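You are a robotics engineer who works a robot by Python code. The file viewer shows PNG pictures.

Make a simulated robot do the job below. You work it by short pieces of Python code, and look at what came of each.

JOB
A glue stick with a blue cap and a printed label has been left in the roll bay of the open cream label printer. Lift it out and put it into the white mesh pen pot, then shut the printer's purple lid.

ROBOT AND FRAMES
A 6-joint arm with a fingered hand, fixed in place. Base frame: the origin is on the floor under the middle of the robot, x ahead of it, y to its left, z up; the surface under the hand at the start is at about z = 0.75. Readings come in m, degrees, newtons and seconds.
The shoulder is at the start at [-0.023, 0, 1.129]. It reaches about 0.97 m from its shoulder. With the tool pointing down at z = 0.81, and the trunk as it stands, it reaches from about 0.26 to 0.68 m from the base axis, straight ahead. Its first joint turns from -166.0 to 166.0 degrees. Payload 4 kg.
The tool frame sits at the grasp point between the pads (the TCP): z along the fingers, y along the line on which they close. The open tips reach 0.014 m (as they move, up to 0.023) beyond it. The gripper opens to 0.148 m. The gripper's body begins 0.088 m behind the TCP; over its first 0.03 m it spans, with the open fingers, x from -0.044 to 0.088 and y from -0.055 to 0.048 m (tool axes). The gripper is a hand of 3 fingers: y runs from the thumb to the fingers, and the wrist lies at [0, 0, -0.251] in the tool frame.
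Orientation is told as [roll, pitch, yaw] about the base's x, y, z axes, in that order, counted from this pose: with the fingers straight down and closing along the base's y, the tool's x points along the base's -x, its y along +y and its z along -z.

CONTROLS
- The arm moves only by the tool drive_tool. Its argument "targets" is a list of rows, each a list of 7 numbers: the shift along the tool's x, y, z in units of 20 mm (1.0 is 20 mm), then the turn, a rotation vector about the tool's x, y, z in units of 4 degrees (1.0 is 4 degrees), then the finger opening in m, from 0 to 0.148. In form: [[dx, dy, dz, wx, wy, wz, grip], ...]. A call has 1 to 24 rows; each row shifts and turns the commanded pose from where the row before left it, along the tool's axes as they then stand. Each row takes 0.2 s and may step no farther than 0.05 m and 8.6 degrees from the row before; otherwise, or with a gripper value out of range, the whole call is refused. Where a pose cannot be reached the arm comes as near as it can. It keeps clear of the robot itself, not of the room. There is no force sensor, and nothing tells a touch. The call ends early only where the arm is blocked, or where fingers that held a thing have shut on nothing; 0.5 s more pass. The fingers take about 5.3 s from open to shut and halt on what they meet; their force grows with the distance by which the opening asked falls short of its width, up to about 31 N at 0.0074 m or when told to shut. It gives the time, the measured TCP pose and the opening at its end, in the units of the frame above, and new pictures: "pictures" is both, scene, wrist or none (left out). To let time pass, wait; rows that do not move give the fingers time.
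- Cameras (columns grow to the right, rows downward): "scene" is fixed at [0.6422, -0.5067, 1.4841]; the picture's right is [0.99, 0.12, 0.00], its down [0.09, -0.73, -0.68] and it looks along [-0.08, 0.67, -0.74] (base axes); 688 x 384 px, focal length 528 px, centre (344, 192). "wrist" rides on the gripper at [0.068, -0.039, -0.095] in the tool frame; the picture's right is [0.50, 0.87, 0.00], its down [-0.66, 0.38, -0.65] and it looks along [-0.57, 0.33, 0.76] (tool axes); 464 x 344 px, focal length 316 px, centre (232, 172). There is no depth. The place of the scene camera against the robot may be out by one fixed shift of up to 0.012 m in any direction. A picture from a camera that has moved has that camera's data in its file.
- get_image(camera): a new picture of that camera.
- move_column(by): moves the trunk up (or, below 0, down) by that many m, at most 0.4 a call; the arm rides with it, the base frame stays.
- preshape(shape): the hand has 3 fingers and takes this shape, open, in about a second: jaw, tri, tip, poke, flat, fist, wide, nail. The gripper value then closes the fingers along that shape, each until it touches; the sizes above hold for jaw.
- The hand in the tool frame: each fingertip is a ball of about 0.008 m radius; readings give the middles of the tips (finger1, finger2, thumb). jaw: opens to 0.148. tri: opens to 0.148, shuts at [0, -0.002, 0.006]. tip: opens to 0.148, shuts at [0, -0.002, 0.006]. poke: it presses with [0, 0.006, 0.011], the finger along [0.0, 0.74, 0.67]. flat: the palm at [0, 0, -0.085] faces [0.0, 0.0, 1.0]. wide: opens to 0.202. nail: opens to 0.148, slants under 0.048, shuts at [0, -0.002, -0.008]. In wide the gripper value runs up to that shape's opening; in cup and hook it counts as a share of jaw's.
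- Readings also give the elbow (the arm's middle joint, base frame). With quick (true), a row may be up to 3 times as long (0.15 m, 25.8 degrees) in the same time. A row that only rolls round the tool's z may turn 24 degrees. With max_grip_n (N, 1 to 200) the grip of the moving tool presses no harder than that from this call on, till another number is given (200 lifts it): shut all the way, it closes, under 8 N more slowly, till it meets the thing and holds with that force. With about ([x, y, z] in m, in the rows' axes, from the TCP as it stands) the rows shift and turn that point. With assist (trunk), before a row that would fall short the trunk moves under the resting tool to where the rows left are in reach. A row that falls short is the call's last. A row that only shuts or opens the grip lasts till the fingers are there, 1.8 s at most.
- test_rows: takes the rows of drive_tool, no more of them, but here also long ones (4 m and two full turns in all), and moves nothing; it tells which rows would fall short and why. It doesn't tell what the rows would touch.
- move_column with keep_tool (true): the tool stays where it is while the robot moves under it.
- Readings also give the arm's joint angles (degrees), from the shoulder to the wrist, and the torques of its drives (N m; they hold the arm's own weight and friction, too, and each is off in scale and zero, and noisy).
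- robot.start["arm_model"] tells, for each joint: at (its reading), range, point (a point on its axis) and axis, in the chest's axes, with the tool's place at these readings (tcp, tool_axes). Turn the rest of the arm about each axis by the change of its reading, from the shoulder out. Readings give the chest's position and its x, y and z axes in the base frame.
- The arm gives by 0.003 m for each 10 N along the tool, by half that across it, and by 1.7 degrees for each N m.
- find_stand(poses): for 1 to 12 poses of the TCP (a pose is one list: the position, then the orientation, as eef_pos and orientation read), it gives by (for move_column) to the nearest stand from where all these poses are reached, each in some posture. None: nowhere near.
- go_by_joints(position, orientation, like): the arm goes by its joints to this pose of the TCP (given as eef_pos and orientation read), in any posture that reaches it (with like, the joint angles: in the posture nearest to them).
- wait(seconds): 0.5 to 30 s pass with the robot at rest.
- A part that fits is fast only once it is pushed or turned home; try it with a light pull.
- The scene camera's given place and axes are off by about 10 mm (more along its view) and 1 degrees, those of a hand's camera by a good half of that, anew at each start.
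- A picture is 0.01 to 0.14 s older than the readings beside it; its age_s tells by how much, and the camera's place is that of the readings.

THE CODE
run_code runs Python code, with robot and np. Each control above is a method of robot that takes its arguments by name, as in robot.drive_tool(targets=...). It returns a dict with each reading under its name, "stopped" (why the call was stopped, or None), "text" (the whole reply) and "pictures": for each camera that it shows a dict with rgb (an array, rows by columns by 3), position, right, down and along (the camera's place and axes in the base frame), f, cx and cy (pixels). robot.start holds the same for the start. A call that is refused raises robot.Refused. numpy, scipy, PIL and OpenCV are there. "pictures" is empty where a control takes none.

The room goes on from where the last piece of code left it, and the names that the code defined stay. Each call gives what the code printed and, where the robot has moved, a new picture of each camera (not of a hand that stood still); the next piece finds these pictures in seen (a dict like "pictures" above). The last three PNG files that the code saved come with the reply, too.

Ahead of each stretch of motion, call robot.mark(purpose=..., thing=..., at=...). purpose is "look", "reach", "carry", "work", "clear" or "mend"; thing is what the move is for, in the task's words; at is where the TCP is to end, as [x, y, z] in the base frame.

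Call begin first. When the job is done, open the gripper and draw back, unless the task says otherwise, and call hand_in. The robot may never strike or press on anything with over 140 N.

Request:
begin()

```text
The code runs in /workdir/runs/start0.
time: 0.0
eef_pos: [0.4913, -0.0062, 1.0769]
orientation: [0.0, 0.0, 0.0]
grip_width: 0.1479
shape: jaw
fingertips: [[0.0712, 0.0414, 0.0065], [-0.0716, 0.0413, 0.0053], [-0.0002, -0.0821, 0.0052]]
joint angles: [0.6, 17.0, 0.0, 93.1, 0.1, 62.4, -90.6]
joint torques: [1.39, -17.8, -0.1, -7.57, -0.34, 0.09, 0.02]
elbow: [0.1636, -0.0, 1.4554]
trunk travel left (down, up): [-0.278, 0.039]
chest position: [-0.0543, 0.0003, 1.1331]
chest axes: [[0.9917, -0.0002, -0.1287], [0.0002, 1.0, 0.0], [0.1287, 0.0, 0.9917]]
at 0 s; pictures: scene, wrist
```

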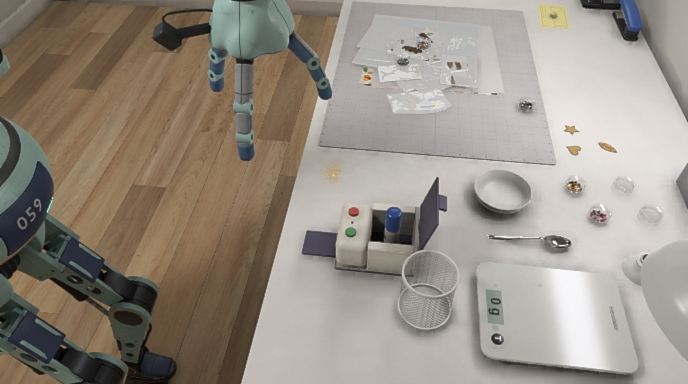

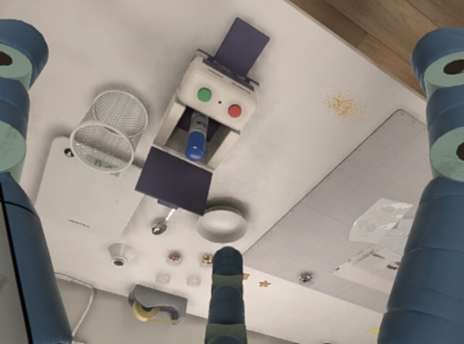

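```python
from PIL import Image
import json
s=robot.start
print([k for k in s])
for c,p in s['pictures'].items():
    print(c,{k:v for k,v in p.items() if k!='rgb'})
print(s['arm_model'])
def crop(p,box,k,name):
    im=Image.fromarray(np.asarray(p['rgb']).astype(np.uint8)).crop(box)
    im=im.resize((im.width*k,im.height*k),Image.LANCZOS); im.save(name)
crop(s['pictures']['scene'],(290,160,480,340),6,'a.png')
crop(s['pictures']['wrist'],(55,5,290,230),5,'b.png')
```

```text
['stopped', 'text', 'time', 'eef_pos', 'orientation', 'grip_width', 'shape', 'fingertips', 'joint angles', 'joint torques', 'elbow', 'trunk travel left (down, up)', 'chest position', 'chest axes', 'pictures', 'arm_model']
scene {'position': array([ 0.6422, -0.5067,  1.4841]), 'right': array([0.9923, 0.1238, 0.    ]), 'down': array([ 0.0912, -0.7313, -0.6759]), 'along': array([-0.0837,  0.6707, -0.737 ]), 'f': 527.5, 'cx': 344.0, 'cy': 192.0, 'age_s': 0.044}
wrist {'position': array([ 0.4232, -0.0452,  1.1737]), 'right': array([-4.980e-01,  8.672e-01, -3.000e-04]), 'down': array([0.656 , 0.3769, 0.6539]), 'along': array([ 0.5672,  0.3255, -0.7566]), 'f': 316.1, 'cx': 232.0, 'cy': 172.0, 'age_s': 0.044}
{'at': [0.59, 17.03, 0.0, 93.14, 0.08, 62.41, -90.62], 'range': [[-164.0, 164.0], [-84.0, 118.0], [0.0, 0.0], [2.0, 147.0], [-164.0, 164.0], [-115.0, 115.0], [-172.0, 172.0]], 'point': [[0.03, 0.0, -0.1675], [0.03, 0.0, 0.0], [0.0629, -0.0003, 0.1074], [0.176, -0.0015, 0.3468], [0.2929, -0.0027, 0.3444], [0.5135, -0.005, 0.2633], [0.5225, -0.005, 0.1939]], 'axis': [[0.0, 0.0, -1.0], [0.0104, 0.9999, 0.0], [0.0, 0.0, 0.0], [0.0104, 0.9999, 0.0], [0.9386, -0.0097, -0.3449], [0.0109, 0.9999, 0.0014], [0.129, 0.0, -0.9916]], 'slides': [False, False, False, False, False, False, False], 'tcp': [0.5458, -0.005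, 0.0148], 'tool_axes': [[-0.9916, 0.0001, -0.129], [0.0001, 1.0, 0.0], [0.129, 0.0, -0.9916]]}
at 0 s; pictures: a.png, b.png
```

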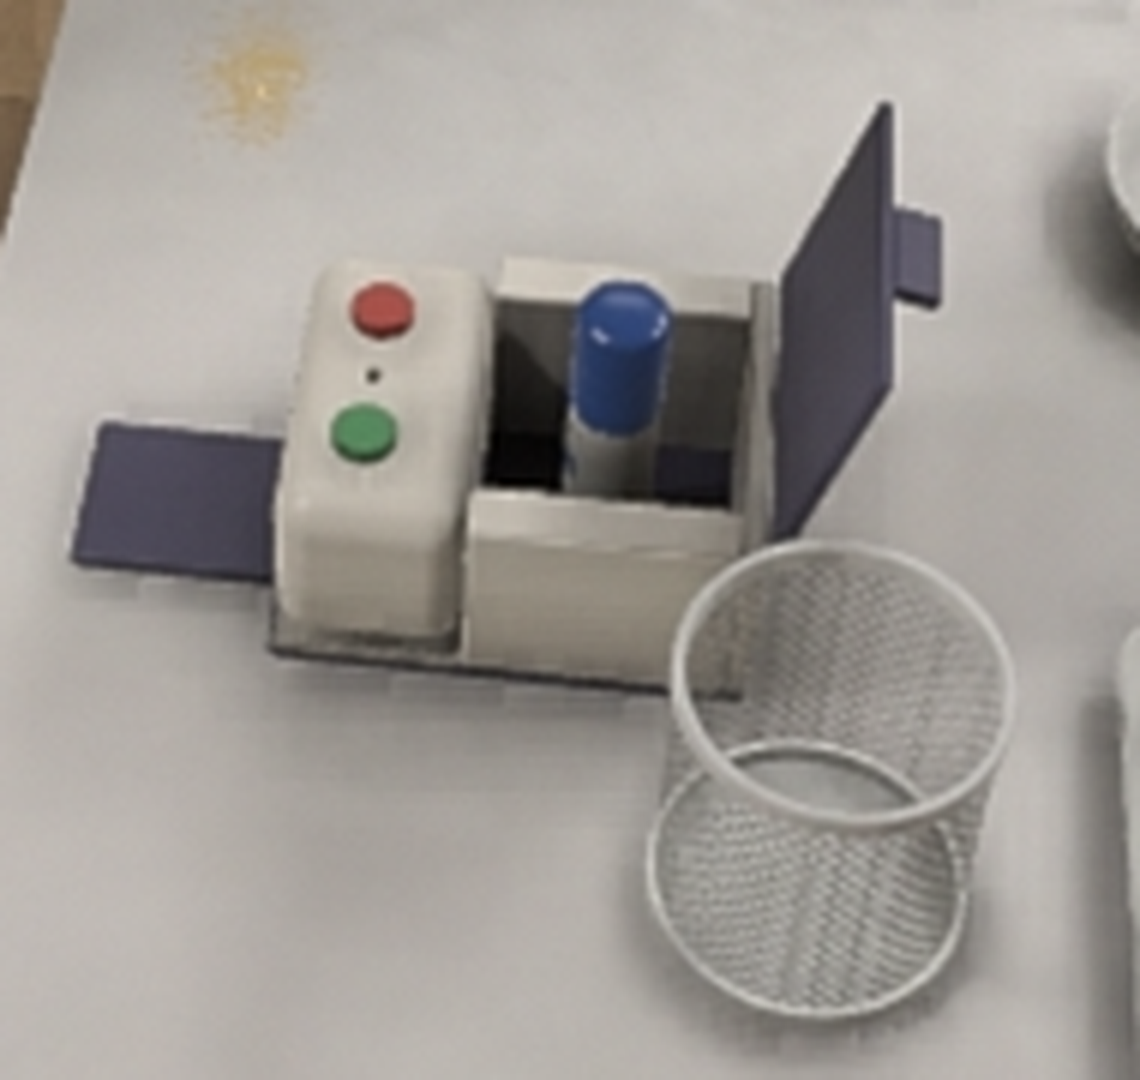

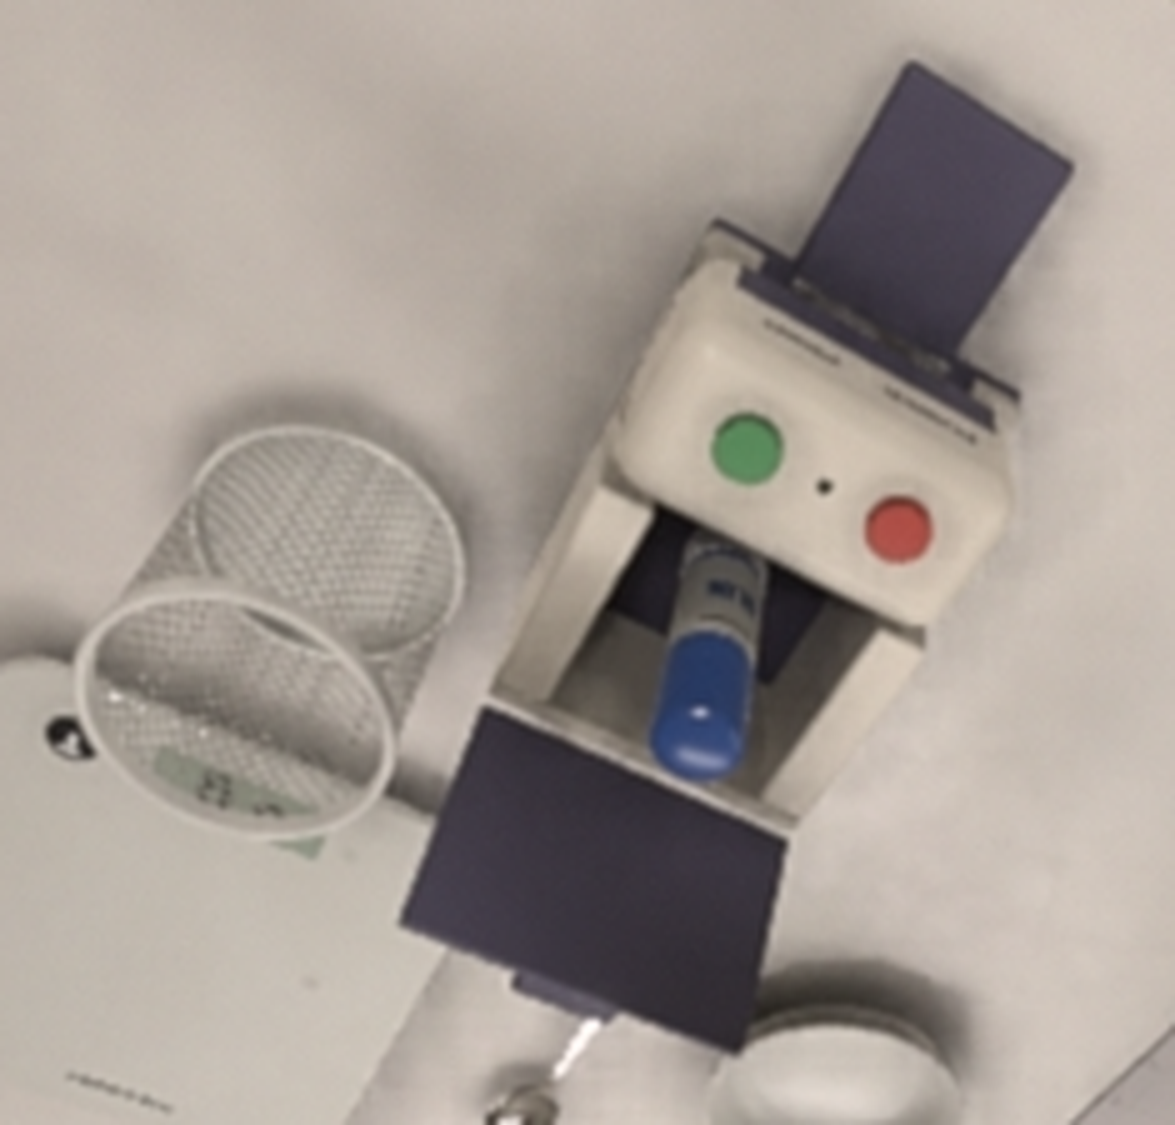

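```python
np.set_printoptions(precision=4,suppress=True)
S0=s['pictures']['scene'];W0=s['pictures']['wrist']
def ray(p,u,v):
    d=np.array(p['along'])+np.array(p['right'])*(u-p['cx'])/p['f']+np.array(p['down'])*(v-p['cy'])/p['f']
    return np.array(p['position']),d/np.linalg.norm(d)
def tri(rs):
    A=np.zeros((3,3));b=np.zeros(3)
    for o,d in rs:
        M=np.eye(3)-np.outer(d,d);A+=M;b+=M@o
    x=np.linalg.solve(A,b)
    return x,[ (np.eye(3)-np.outer(d,d))@(x-o) for o,d in rs]
def proj(p,X):
    d=np.array(X)-p['position'];z=d@p['along']
    return np.array([p['cx']+p['f']*(d@p['right'])/z,p['cy']+p['f']*(d@p['down'])/z])
def onz(p,u,v,z):
    o,d=ray(p,u,v);return o+d*(z-o[2])/d[2]
F={'green':((364,430),(747,450)),'red':((383,308),(898,531)),'led':((373,375),(824,486)),'lid+y':((886,102),(742,1054)),'lid-y':((888,385),(401,922)),
'tray+':((102,423),(1074,167)),'tray-':((72,560),(911,61)),'cap':((625,312),(697,745)),'rim':((842,683),(235,712)),'potbase':((808,878),(328,542)),'base-':((270,652),(716,220)),
'wall+':((505,260),(922,645)),'wall+in':((497,298),(875,640)),'wall-in':((472,492),(655,508)),'hinge+':((778,283),(790,840)),'tab+':((940,217),(612,1020)),'tab-':((938,302),(513,985))}
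P={}
for k,(a,b) in F.items():
    x,e=tri([ray(S0,290+a[0]/6,160+a[1]/6),ray(W0,55+b[0]/5,5+b[1]/5)]);P[k]=x
    print(k,x,e[0])
R0=np.diag([-1,1,-1.])
for t in s['fingertips']:
    X=np.array(s['eef_pos'])+R0@t
    print(X,proj(S0,X),proj(W0,X))
crop(S0,(140,0,350,180),5,'a.png')
crop(W0,(0,0,464,344),3,'b.png')
crop(S0,(0,0,688,384),2,'c.png')
```

```text
green [0.5909 0.0121 0.8265] [0.0025 0.0023 0.0016]
red [0.5911 0.0537 0.8281] [0.0023 0.0024 0.0019]
led [0.5909 0.0329 0.8246] [0.0025 0.0024 0.0018]
lid+y [0.7162 0.0792 0.8955] [0.0002 0.0004 0.0004]
lid-y [ 0.7173 -0.014   0.893 ] [0.0002 0.0002 0.0002]
tray+ [0.5109 0.0592 0.7593] [0.0043 0.0034 0.0018]
tray- [0.5106 0.0115 0.7561] [0.0045 0.0032 0.0015]
cap [0.655  0.0328 0.8585] [0.0012 0.0014 0.0012]
rim [ 0.7128 -0.07    0.8485] [0.0004 0.0005 0.0004]
potbase [ 0.7152 -0.0696  0.7591] [0.0009 0.0009 0.0006]
base- [ 0.5696 -0.0127  0.7564] [0.0037 0.003  0.0016]
wall+ [0.6215 0.0791 0.8224] [0.0014 0.0016 0.0014]
wall+in [0.622  0.0642 0.8263] [0.0027 0.0032 0.0026]
wall-in [0.6206 0.0007 0.819 ] [0.0022 0.0021 0.0015]
hinge+ [0.6973 0.079  0.8247] [0.0015 0.0021 0.002 ]
tab+ [0.7308 0.0474 0.8871] [0. 0. 0.]
tab- [0.7304 0.0191 0.8874] [0.0003 0.0004 0.0004]
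[0.4201 0.0352 1.0704] [226.279   86.8537] [451.7279  50.9494]
[0.5629 0.0351 1.0716] [334.9105  94.4554] [232.1665 267.4493]
[ 0.4915 -0.0883  1.0717] [257.662  155.8024] [10.6047 53.6768]
at 0 s; pictures: a.png, b.png, c.png
```

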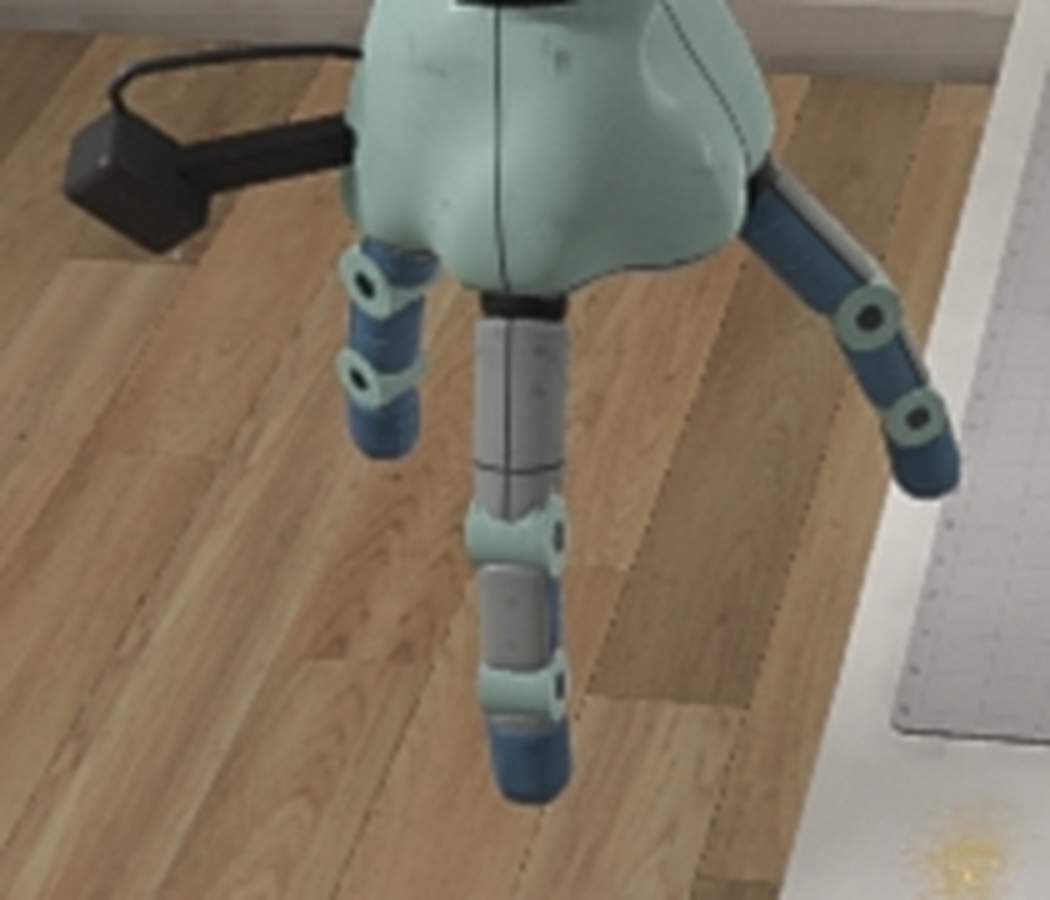

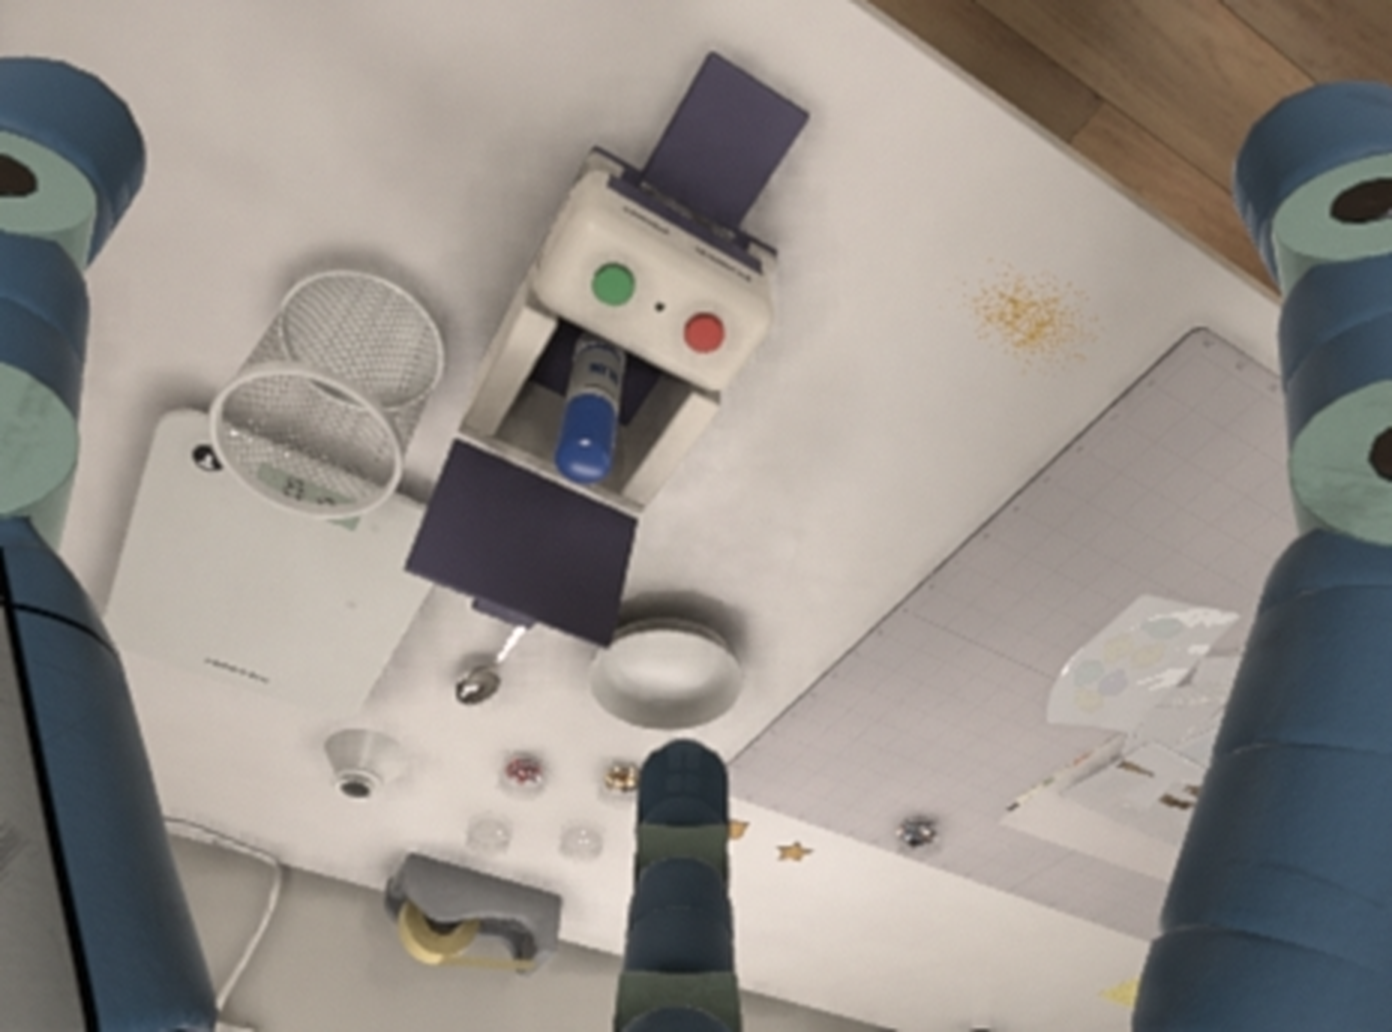

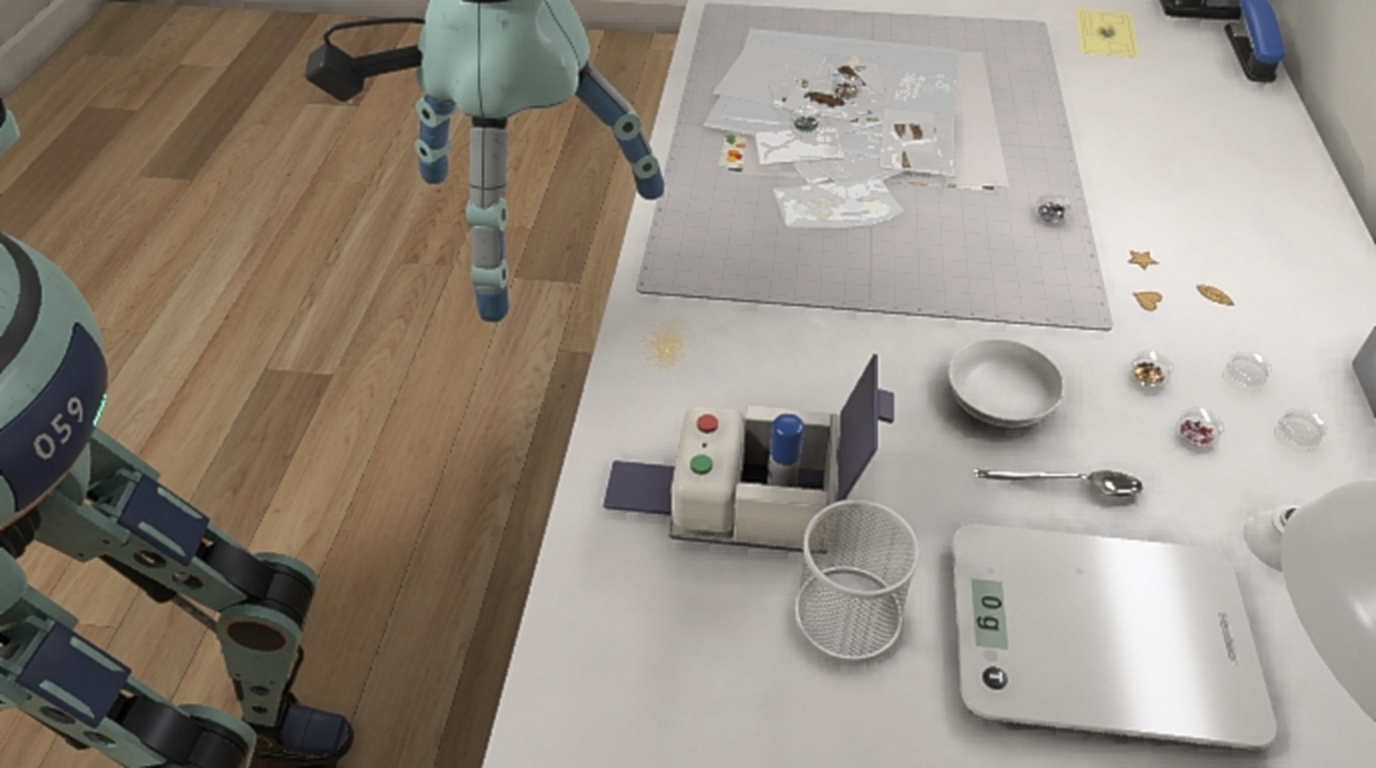

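```python
from scipy.spatial.transform import Rotation as Rot
from scipy.optimize import least_squares
def Rof(o): return Rot.from_euler('xyz',o,degrees=True).as_matrix()@R0
def oof(R): return Rot.from_matrix(R@R0.T).as_euler('xyz',degrees=True)
views={'S':(S0,None),'W0':(W0,(np.array(s['eef_pos']),Rof(s['orientation'])))}
obs=[]
for k,(a,b) in F.items():
    sg=1.2 if k in('cap','wall+in','wall-in','hinge+','wall+','tab+','tab-','rim','potbase') else 0.5
    obs+= [(k,'S',290+a[0]/6,160+a[1]/6,sg),(k,'W0',55+b[0]/5,5+b[1]/5,sg)]
G={'mat':((639,292),(1198,325)),'glit':((665,347),(1025,315)),'jar':((1052,211),(916,832)),'star':((1142,259),(794,852)),'spoon':((1116,484),(477,685)),'redb':((1198,431),(523,770)),'T':((994,678),(206,457))}
for k,(a,b) in G.items():
    sg=0.6 if k in('mat','star','T') else 1.3
    obs+=[(k,'S',a[0]/2,a[1]/2,sg),(k,'W0',b[0]/3,b[1]/3,sg)]
tips0=[np.array(s['eef_pos'])+R0@t for t in s['fingertips']]
known=[(tips0[0],'S',140+385/5,428/5,0.8),(tips0[1],'S',140+926/5,466/5,0.8),(tips0[2],'S',140+531/5,768/5,0.8),(tips0[1],'W0',683/3,782/3,1.5)]
zpri={'mat':(0.002,0.001),'glit':(0,0.001),'star':(0.002,0.001),'base-':(0.002,0.002)}
def cam(v,c):
    p,pose=views[v];q=dict(p)
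    if pose is None: dp=c[0:3];dR=Rot.from_rotvec(c[3:6]).as_matrix()
    else: dp=pose[1]@c[6:9];dR=Rot.from_rotvec(pose[1]@c[9:12]).as_matrix()
    q['position']=np.array(p['position'])+dp
    for a in('right','down','along'): q[a]=dR@np.array(p[a])
    return q
def BA(verbose=True):
    global C,P,ZT
    names=sorted({o[0] for o in obs if sum(o2[0]==o[0] for o2 in obs)>1})
    x0=np.r_[np.zeros(12),0.75,np.concatenate([tri([ray(views[o[1]][0],o[2],o[3]) for o in obs if o[0]==n])[0] for n in names])]
    def res(x):
        c=x[:12];Q=dict(zip(names,x[13:].reshape(-1,3)));cs={v:cam(v,c) for v in views}
        r=[c[:3]/0.01,c[3:6]/0.012,c[6:9]/0.004,c[9:12]/0.008,[(x[12]-0.75)/0.005]]
        for n,v,u,w,sg in obs:
            if n in Q: r.append((proj(cs[v],Q[n])-[u,w])/sg)
        for X,v,u,w,sg in known: r.append((proj(cs[v],X)-[u,w])/sg)
        for n,(z,sg) in zpri.items(): r.append([(Q[n][2]-x[12]-z)/sg])
        return np.concatenate(r)
    o=least_squares(res,x0,loss='soft_l1',x_scale=0.01);C=o.x[:12];ZT=o.x[12];P=dict(zip(names,o.x[13:].reshape(-1,3)))
    sd=np.sqrt(np.diag(np.linalg.inv(o.jac.T@o.jac)))
    if verbose:
        print('cost',o.cost,'C',C,'ZT',ZT)
        for i,n in enumerate(names): print(n,P[n],sd[13+3*i:16+3*i])
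BA()
for ps in ([[0.655,0.033,0.85,0,0,30]],[[0.655,0.033,0.85,0,0,30],[0.655,0.033,0.98,0,0,30],[0.715,-0.07,0.98,0,0,30],[0.715,-0.07,0.85,0,0,30]],[[0.655,0.033,0.85,0,0,30],[0.715,-0.07,0.98,0,0,30],[0.715,-0.07,0.85,0,0,30],[0.76,0.03,0.93,0,0,30],[0.76,0.03,0.88,0,0,30]]):
    print(robot.find_stand(poses=ps))
```

```text
cost 9.088658286307808 C [ 0.0119 -0.0058 -0.0135  0.0192  0.0047 -0.0037  0.0013  0.001  -0.0041
  0.006  -0.0058 -0.0118] ZT 0.7506113258797754
T [ 0.8271 -0.1167  0.772 ] [0.0039 0.0039 0.0041]
base- [ 0.5771 -0.0088  0.7535] [0.0024 0.0032 0.0035]
cap [0.665  0.0392 0.8523] [0.0027 0.0031 0.0036]
glit [0.5425 0.215  0.7507] [0.003  0.0051 0.0039]
green [0.5992 0.0174 0.821 ] [0.0021 0.0027 0.0028]
hinge+ [0.7077 0.0873 0.8179] [0.0034 0.0039 0.0046]
jar [0.9365 0.4641 0.7624] [0.0075 0.0111 0.0075]
led [0.5994 0.0391 0.8183] [0.0021 0.0028 0.0029]
lid+y [0.7279 0.0878 0.889 ] [0.0025 0.0028 0.0023]
lid-y [ 0.7281 -0.0097  0.8889] [0.0024 0.0026 0.0024]
mat [0.5027 0.2922 0.7523] [0.0029 0.0058 0.004 ]
potbase [ 0.7234 -0.0668  0.7585] [0.0036 0.0038 0.0047]
red [0.5996 0.061  0.8209] [0.0021 0.0029 0.0029]
redb [1.0301 0.157  0.7578] [0.0069 0.007  0.0063]
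rim [ 0.7223 -0.0674  0.8463] [0.003  0.0032 0.0035]
spoon [0.9475 0.0859 0.7602] [0.0057 0.0057 0.0056]
star [1.0257 0.4054 0.7527] [0.0069 0.0082 0.0039]
tab+ [0.7422 0.0542 0.8817] [0.0031 0.0033 0.0034]
tab- [0.7415 0.0248 0.8827] [0.003  0.0032 0.0032]
tray+ [0.5173 0.0648 0.755 ] [0.0023 0.0035 0.0039]
tray- [0.5172 0.0154 0.754 ] [0.0023 0.0032 0.0037]
wall+ [0.6306 0.0874 0.8145] [0.0029 0.0037 0.0046]
wall+in [0.6313 0.0724 0.8189] [0.0032 0.0037 0.0052]
wall-in [0.6293 0.0055 0.8142] [0.0027 0.0032 0.004 ]
{'stopped': None, 'text': 'by: 0.0', 'by': 0.0, 'pictures': {}}
{'stopped': None, 'text': 'by: None', 'by': None, 'pictures': {}}
{'stopped': None, 'text': 'by: None', 'by': None, 'pictures': {}}
at 0 s; pictures: scene, wrist
```

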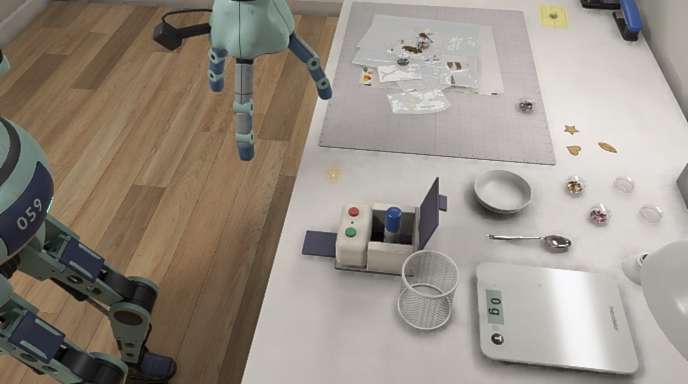

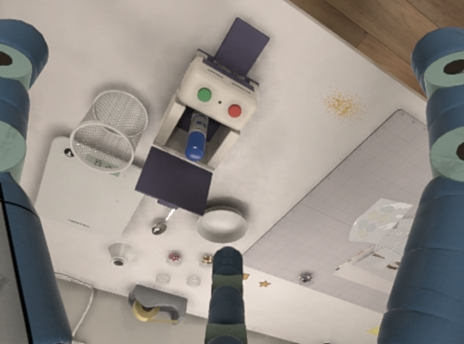

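```python
def Rl(lean,yaw): # lean: fingers point forward (+x)
    return Rot.from_euler('y',-lean,degrees=True).as_matrix()@Rot.from_euler('z',yaw,degrees=True).as_matrix()@R0
for pos in ([0.665,0.039,0.84],[0.665,0.039,0.96],[0.722,-0.067,0.96],[0.722,-0.067,0.84],[0.76,0.039,0.92],[0.76,0.039,0.87]):
    print(pos,[(l,robot.find_stand(poses=[list(pos)+[float(a) for a in oof(Rl(l,30))]])['by']) for l in (0,4,8,12,16,20,25)])
AM=s['arm_model']
def fk(q,st):
    p=np.array(AM['tcp']);R=np.array(AM['tool_axes']).T
    for i in range(6,-1,-1):
        a=np.array(AM['axis'][i]);
        if not a.any(): continue
        r=Rot.from_rotvec(a/np.linalg.norm(a)*np.radians(q[i]-AM['at'][i])).as_matrix();o=np.array(AM['point'][i])
        p=o+r@(p-o);R=r@R
    A=np.array(st['chest axes']).T
    return np.array(st['chest position'])+A@p,A@R
def ik(p,R,st):
    idx=[0,1,3,4,5,6];q0=np.array(st['joint angles'],float);rg=np.array(AM['range'])
    def f(x):
        q=q0.copy();q[idx]=x;a,b=fk(q,st);return np.r_[a-p,0.3*Rot.from_matrix(b@R.T).as_rotvec()]
    o=least_squares(f,np.clip(q0[idx],rg[idx,0]+.1,rg[idx,1]-.1),bounds=(rg[idx,0],rg[idx,1]));return o.x.round(1),np.linalg.norm(o.fun).round(4)
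for l in (8,12,16,20):
  for pos in ([0.665,0.039,0.84],[0.722,-0.067,0.96],[0.722,-0.067,0.84],[0.76,0.039,0.92]): print(l,pos,ik(np.array(pos),Rl(l,30),s))
```

```text
[0.665, 0.039, 0.84] [(0, None), (4, 0.0), (8, 0.0), (12, 0.0), (16, 0.0), (20, 0.0), (25, 0.0)]
[0.665, 0.039, 0.96] [(0, None), (4, 0.0), (8, 0.0), (12, 0.0), (16, 0.0), (20, 0.0), (25, 0.0)]
[0.722, -0.067, 0.96] [(0, None), (4, None), (8, None), (12, None), (16, 0.0), (20, 0.0), (25, 0.0)]
[0.722, -0.067, 0.84] [(0, None), (4, None), (8, None), (12, None), (16, 0.0), (20, 0.0), (25, 0.0)]
[0.76, 0.039, 0.92] [(0, None), (4, None), (8, None), (12, None), (16, None), (20, None), (25, 0.0)]
[0.76, 0.039, 0.87] [(0, None), (4, None), (8, None), (12, None), (16, None), (20, None), (25, 0.0)]
8 [0.665, 0.039, 0.84] (array([  -3.4,   56.6,   61.8,   -1.2,   46.3, -115.9]), np.float64(0.0))
8 [0.722, -0.067, 0.96] (array([   5.5,   64.2,   25.2,    1.5,   75.2, -125.7]), np.float64(0.0))
8 [0.722, -0.067, 0.84] (array([   5.4,   72. ,   29.1,    1.6,   63.6, -125.9]), np.float64(0.0))
8 [0.76, 0.039, 0.92] (array([  -3. ,   73.9,   12.1,   -0.8,   76. , -116.9]), np.float64(0.0213))
12 [0.665, 0.039, 0.84] (array([  -3.5,   54.1,   67.8,   -1.8,   38.7, -115.3]), np.float64(0.0))
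12 [0.722, -0.067, 0.96] (array([   5.6,   57. ,   40.5,    2.1,   63.2, -126.3]), np.float64(0.0))
12 [0.722, -0.067, 0.84] (array([   5.5,   66. ,   42.2,    2.3,   52.5, -126.6]), np.float64(0.0))
12 [0.76, 0.039, 0.92] (array([  -3.1,   74.1,   12.1,   -1.1,   73.5, -116.8]), np.float64(0.008))
16 [0.665, 0.039, 0.84] (array([  -3.6,   52. ,   73.2,   -2.7,   31.4, -114.4]), np.float64(0.0))
16 [0.722, -0.067, 0.96] (array([   5.8,   52.6,   50.1,    2.8,   54. , -127. ]), np.float64(0.0))
16 [0.722, -0.067, 0.84] (array([   5.7,   62.2,   51.1,    3.3,   43.5, -127.6]), np.float64(0.0))
16 [0.76, 0.039, 0.92] (array([  -3.2,   66.8,   27.7,   -1.4,   62.1, -116.5]), np.float64(0.0))
20 [0.665, 0.039, 0.84] (array([  -3.7,   50.4,   78. ,   -4.1,   24.3, -113. ]), np.float64(0.0))
20 [0.722, -0.067, 0.96] (array([   5.9,   49.3,   57.6,    3.8,   45.8, -127.9]), np.float64(0.0))
20 [0.722, -0.067, 0.84] (array([   5.8,   59.4,   58.1,    4.6,   35.3, -128.9]), np.float64(0.0))
20 [0.76, 0.039, 0.92] (array([  -3.2,   60.6,   41.4,   -1.9,   50.6, -115.9]), np.float64(0.0))
at 0 s; pictures: scene, wrist
```

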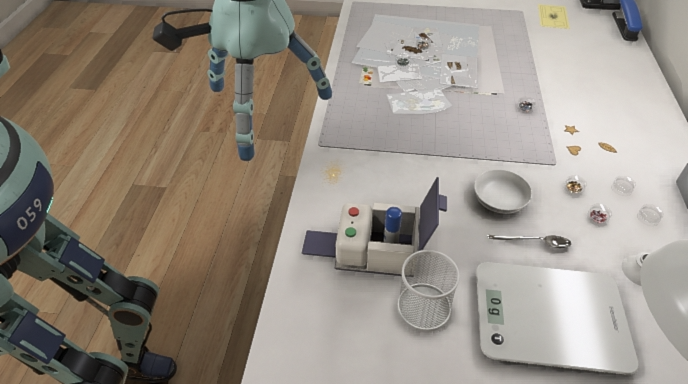

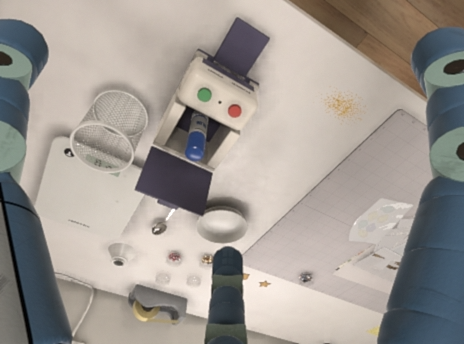

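```python
def mkrows(p,R,poses):
    rows=[]
    for p2,R2,g in poses:
        rows.append([float(a) for a in np.r_[R.T@(np.array(p2)-p)/0.02,np.degrees(Rot.from_matrix(R.T@R2).as_rotvec())/4,g]]);p=np.array(p2);R=R2
    return rows
p0=np.array(s['eef_pos'])
for l in (6,8,10,12):
    print(l,robot.test_rows(targets=mkrows(p0,R0,[(q,Rl(l,30),0.05) for q in ([0.665,0.039,0.92],[0.665,0.039,0.845],[0.665,0.039,0.96],[0.722,-0.067,0.97],[0.722,-0.067,0.84])]))['text'])
Sc=cam('S',C);Wc=cam('W0',C)
for nm,a,b,z in (('cap',(577,325),(671,330),0.848),('rim',(670,680),(1014,690),0.846),('potbase',(647,870),(970,885),0.755)):
    A=onz(Sc,290+a[0]/6,160+a[1]/6,z);B=onz(Sc,290+b[0]/6,160+b[1]/6,z);print(nm,(A+B)/2,np.linalg.norm(A-B))
```

```text
6 would fall short: row 4 (row 4: the arm is stretched; short by 0.003 m and 0.0 degrees; another posture of the arm reaches the last pose; with assist the robot looks for a place from which the rows are in reach)
fingertips at the last pose, as now bent (base frame): [[0.64, -0.066, 0.826], [0.762, 0.005, 0.839], [0.762, -0.137, 0.839]]
8 every row is in reach
fingertips at the last pose, as now bent (base frame): [[0.641, -0.066, 0.823], [0.762, 0.005, 0.84], [0.762, -0.137, 0.84]]
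10 every row is in reach
fingertips at the last pose, as now bent (base frame): [[0.641, -0.066, 0.82], [0.762, 0.005, 0.842], [0.762, -0.137, 0.842]]
12 every row is in reach
fingertips at the last pose, as now bent (base frame): [[0.642, -0.066, 0.817], [0.762, 0.005, 0.843], [0.762, -0.137, 0.843]]
cap [0.665  0.0376 0.848 ] 0.024488300931948575
rim [ 0.7226 -0.0672  0.846 ] 0.08133711000126559
potbase [ 0.7244 -0.0637  0.755 ] 0.08322993076189082
at 0 s; pictures: scene, wrist
```

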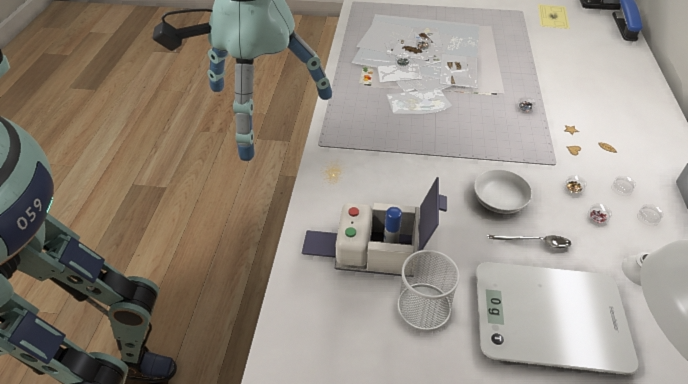

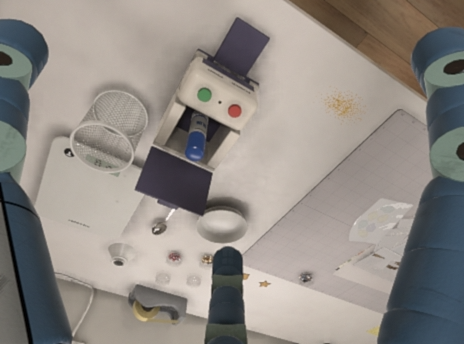

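```python
from scipy.special import comb
cur={'p':p0.copy(),'R':R0.copy(),'g':0.148}
def bez(pts,t):
    n=len(pts)-1;return sum(comb(n,i)*t**i*(1-t)**(n-i)*np.array(p,float) for i,p in enumerate(pts))
def ease(t): return 0.3*t+0.7*(3*t*t-2*t**3)
def path(ctrl,R2,g,n):
    rv=Rot.from_matrix(cur['R'].T@R2).as_rotvec();out=[]
    for i in range(1,n+1):
        t=ease(i/n);out.append((bez([cur['p']]+list(ctrl),t),cur['R']@Rot.from_rotvec(rv*t).as_matrix(),g(i/n) if callable(g) else g))
    return out
def run(poses,**kw):
    r=robot.drive_tool(targets=mkrows(cur['p'],cur['R'],poses),**kw)
    cur.update(p=np.array(poses[-1][0]),R=poses[-1][1],g=poses[-1][2]);print(r['text']);print('cmd',cur['p'],oof(cur['R']));return r
robot.mark(purpose='reach',thing='glue stick',at=[0.665,0.038,0.848])
r1=run(path([[0.64,0.034,1.02],[0.662,0.039,0.895]],Rl(8,30),lambda t:max(0.055,0.148-0.1*t),17),pictures='both')
S1=r1['pictures']['scene'];W1=r1['pictures']['wrist']
crop(S1,(290,90,490,330),5,'a.png');crop(W1,(0,0,464,344),3,'b.png')
```

```text
time: 3.9
eef_pos: [0.6608, 0.0404, 0.8955]
orientation: [-3.9, -7.2, 30.3]
grip_width: 0.0541
shape: jaw
fingertips: [[0.0312, 0.0175, 0.0066], [-0.0305, 0.0166, 0.0055], [0.0003, -0.0358, 0.0054]]
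joint angles: [-3.5, 50.5, 0.0, 64.2, -1.0, 49.9, -115.9]
joint torques: [0.64, -25.57, -0.44, -7.22, -0.41, -0.25, -0.06]
elbow: [0.3149, 0.0196, 1.2919]
joints allow a turn about the tool's z of: [280.0, -50.0]
trunk travel left (down, up): [-0.278, 0.039]
chest position: [-0.0543, 0.0003, 1.1332]
chest axes: [[0.9917, 0.0, -0.1286], [0.0, 1.0, 0.0], [0.1286, 0.0, 0.9917]]
cmd [0.662 0.039 0.895] [-4.0196 -6.9225 30.2432]
at 4 s; pictures: scene, wrist, a.png, b.png
```

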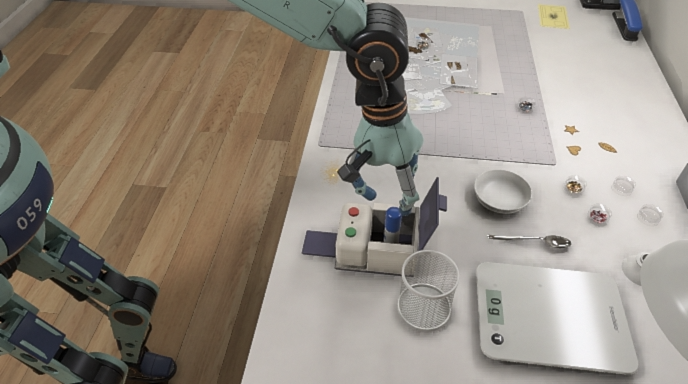

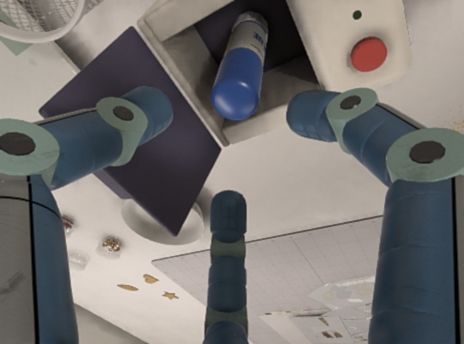

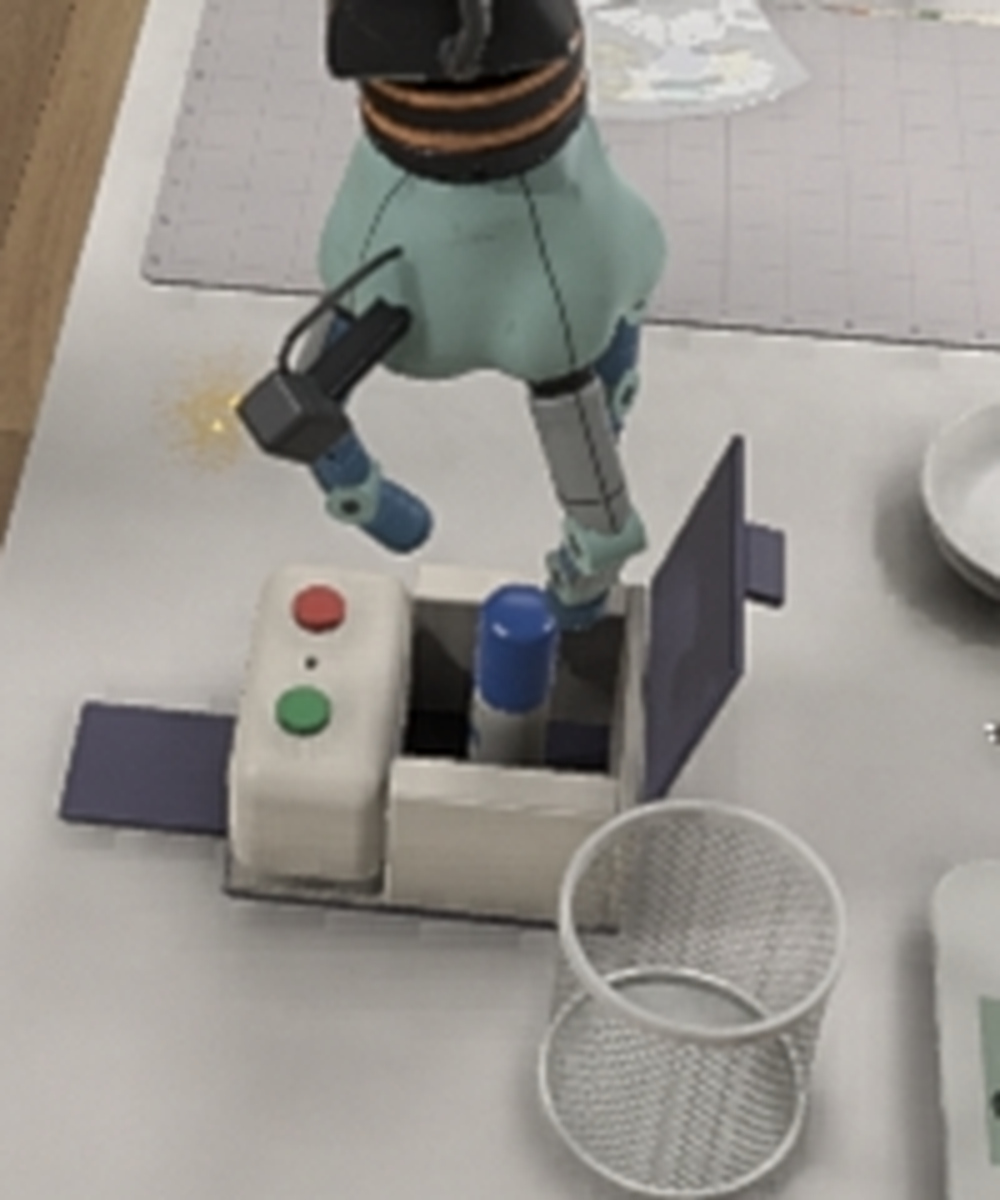

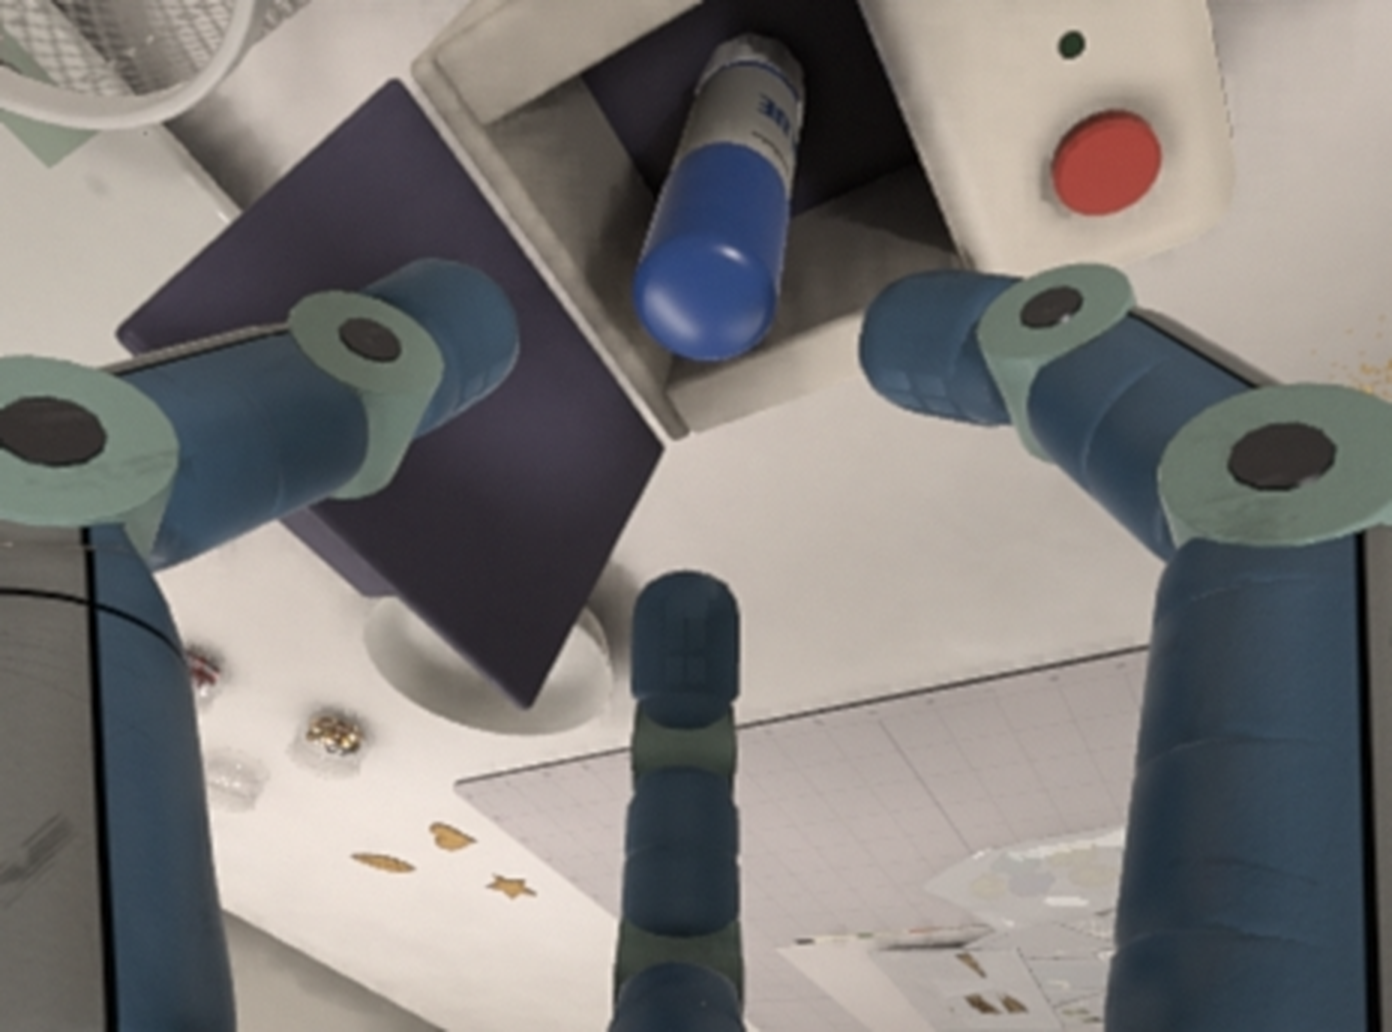

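```python
def addview(n,r):
    views[n]=(r['pictures']['wrist'],(np.array(r['eef_pos']),Rof(r['orientation'])))
def tipsof(r): return [np.array(r['eef_pos'])+Rof(r['orientation'])@t for t in r['fingertips']]
addview('W1',r1)
for k,(u,v,sg) in {'led':(1071,44,.8),'red':(1107,165,1),'lid+y':(527,709,1),'lid-y':(117,337,1),'cap':(705,300,2),'star':(511,887,.8),'hinge+':(665,448,1.5),'mat2':(456,783,.8),'heart':(451,836,.8),'leaf':(383,862,.8),'hinge-':(397,78,1)}.items():
    obs.append((k,'W1',u/3,v/3,sg))
obs+=[('mat2','S',1111/2,327/2,.7),('heart','S',1147/2,299/2,.7),('leaf','S',1215/2,294/2,.7),('hinge-','W0',55+484/5,5+706/5,.7)]
t1=tipsof(r1)
known+=[(t1[0],'S',290+404/5,90+524/5,.8),(t1[0],'W1',930/3,343/3,2.5),(t1[1],'W1',686/3,622/3,2),(t1[2],'W1',447/3,332/3,2.5)]
BA()
Sc=cam('S',C);Wc=cam('W0',C);W1c=cam('W1',C)
for X,v,u,w,sg in known: print(v,proj(cam(v,C),X)-[u,w])
from PIL import ImageDraw
def over(p,box,k,curves,name):
    im=Image.fromarray(np.asarray(p['rgb']).astype(np.uint8)).crop(box);im=im.resize((im.width*k,im.height*k),Image.LANCZOS);d=ImageDraw.Draw(im)
    for c in curves: d.line([tuple((proj(p,X)-box[:2])*k) for X in c],fill=(255,255,0),width=1)
    im.save(name)
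def circ(x,y,z,r): return [[x+r*np.cos(a),y+r*np.sin(a),z] for a in np.linspace(0,2*np.pi,40)]
cx,cy,cz=P['cap'];rx,ry,rz=P['rim']
cv=[circ(cx,cy,z,0.012) for z in (cz-0.002,cz-0.032,0.757)]+[circ(rx,ry,z,0.0405) for z in (rz,0.754)]
over(Sc,(350,180,480,340),6,cv,'a.png');over(W1c,(0,0,340,170),4,cv,'b.png');over(Wc,(55,70,250,190),6,cv,'c.png')
```

```text
cost 12.701813911851655 C [ 0.017  -0.0062 -0.0108  0.0164  0.0083  0.0022  0.0027 -0.0008 -0.0048
  0.006  -0.0054 -0.0177] ZT 0.7480823638122537
T [ 0.828  -0.1165  0.7704] [0.002  0.0014 0.0028]
base- [ 0.5762 -0.0095  0.7516] [0.0012 0.0016 0.0023]
cap [0.6642 0.0393 0.8507] [0.0016 0.0018 0.0031]
glit [0.5402 0.2157 0.7482] [0.0019 0.0034 0.0029]
green [0.5984 0.017  0.8195] [0.001  0.0013 0.0019]
heart [1.0184 0.3439 0.7486] [0.0042 0.0049 0.0038]
hinge+ [0.707  0.0881 0.8167] [0.0022 0.0025 0.0037]
hinge- [ 0.7035 -0.0103  0.8233] [0.0045 0.0013 0.0072]
jar [0.934  0.4669 0.76  ] [0.0053 0.0082 0.0065]
leaf [1.0887 0.3602 0.7485] [0.0047 0.0051 0.0038]
led [0.5987 0.0391 0.8164] [0.0008 0.0012 0.0017]
lid+y [0.7276 0.0887 0.8874] [0.0011 0.0013 0.0015]
lid-y [ 0.7283 -0.0092  0.8876] [0.0012 0.001  0.0014]
mat [0.4997 0.2933 0.7497] [0.0016 0.0036 0.0029]
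mat2 [0.9765 0.2978 0.7471] [0.0037 0.0044 0.0037]
potbase [ 0.7236 -0.067   0.7568] [0.0023 0.0019 0.0038]
red [0.5985 0.0609 0.8193] [0.0008 0.0013 0.0017]
redb [1.0298 0.1591 0.7556] [0.0045 0.0045 0.0052]
rim [ 0.7226 -0.0675  0.8451] [0.0021 0.0017 0.0029]
spoon [0.9475 0.0874 0.7581] [0.0037 0.0035 0.0047]
star [1.0235 0.4086 0.75  ] [0.0036 0.0041 0.0028]
tab+ [0.7421 0.0549 0.8802] [0.0021 0.0022 0.0029]
tab- [0.7415 0.0253 0.8814] [0.0021 0.002  0.0028]
tray+ [0.5156 0.0642 0.7532] [0.001  0.0019 0.0026]
tray- [0.5158 0.0145 0.7524] [0.0011 0.0017 0.0024]
wall+ [0.6296 0.0877 0.8127] [0.002  0.0026 0.004 ]
wall+in [0.6304 0.0725 0.8172] [0.0024 0.0026 0.0047]
wall-in [0.6287 0.0053 0.8126] [0.0018 0.0019 0.0034]
S [0.0522 0.5596]
S [ 0.0551 -0.0866]
S [ 0.1993 -0.3646]
W0 [-0.0158  1.6812]
S [-0.1933  0.4077]
W1 [ 0.1919 -2.0172]
W1 [-1.1126 -0.2419]
W1 [1.1246 0.9798]
at 4 s; pictures: a.png, b.png, c.png
```

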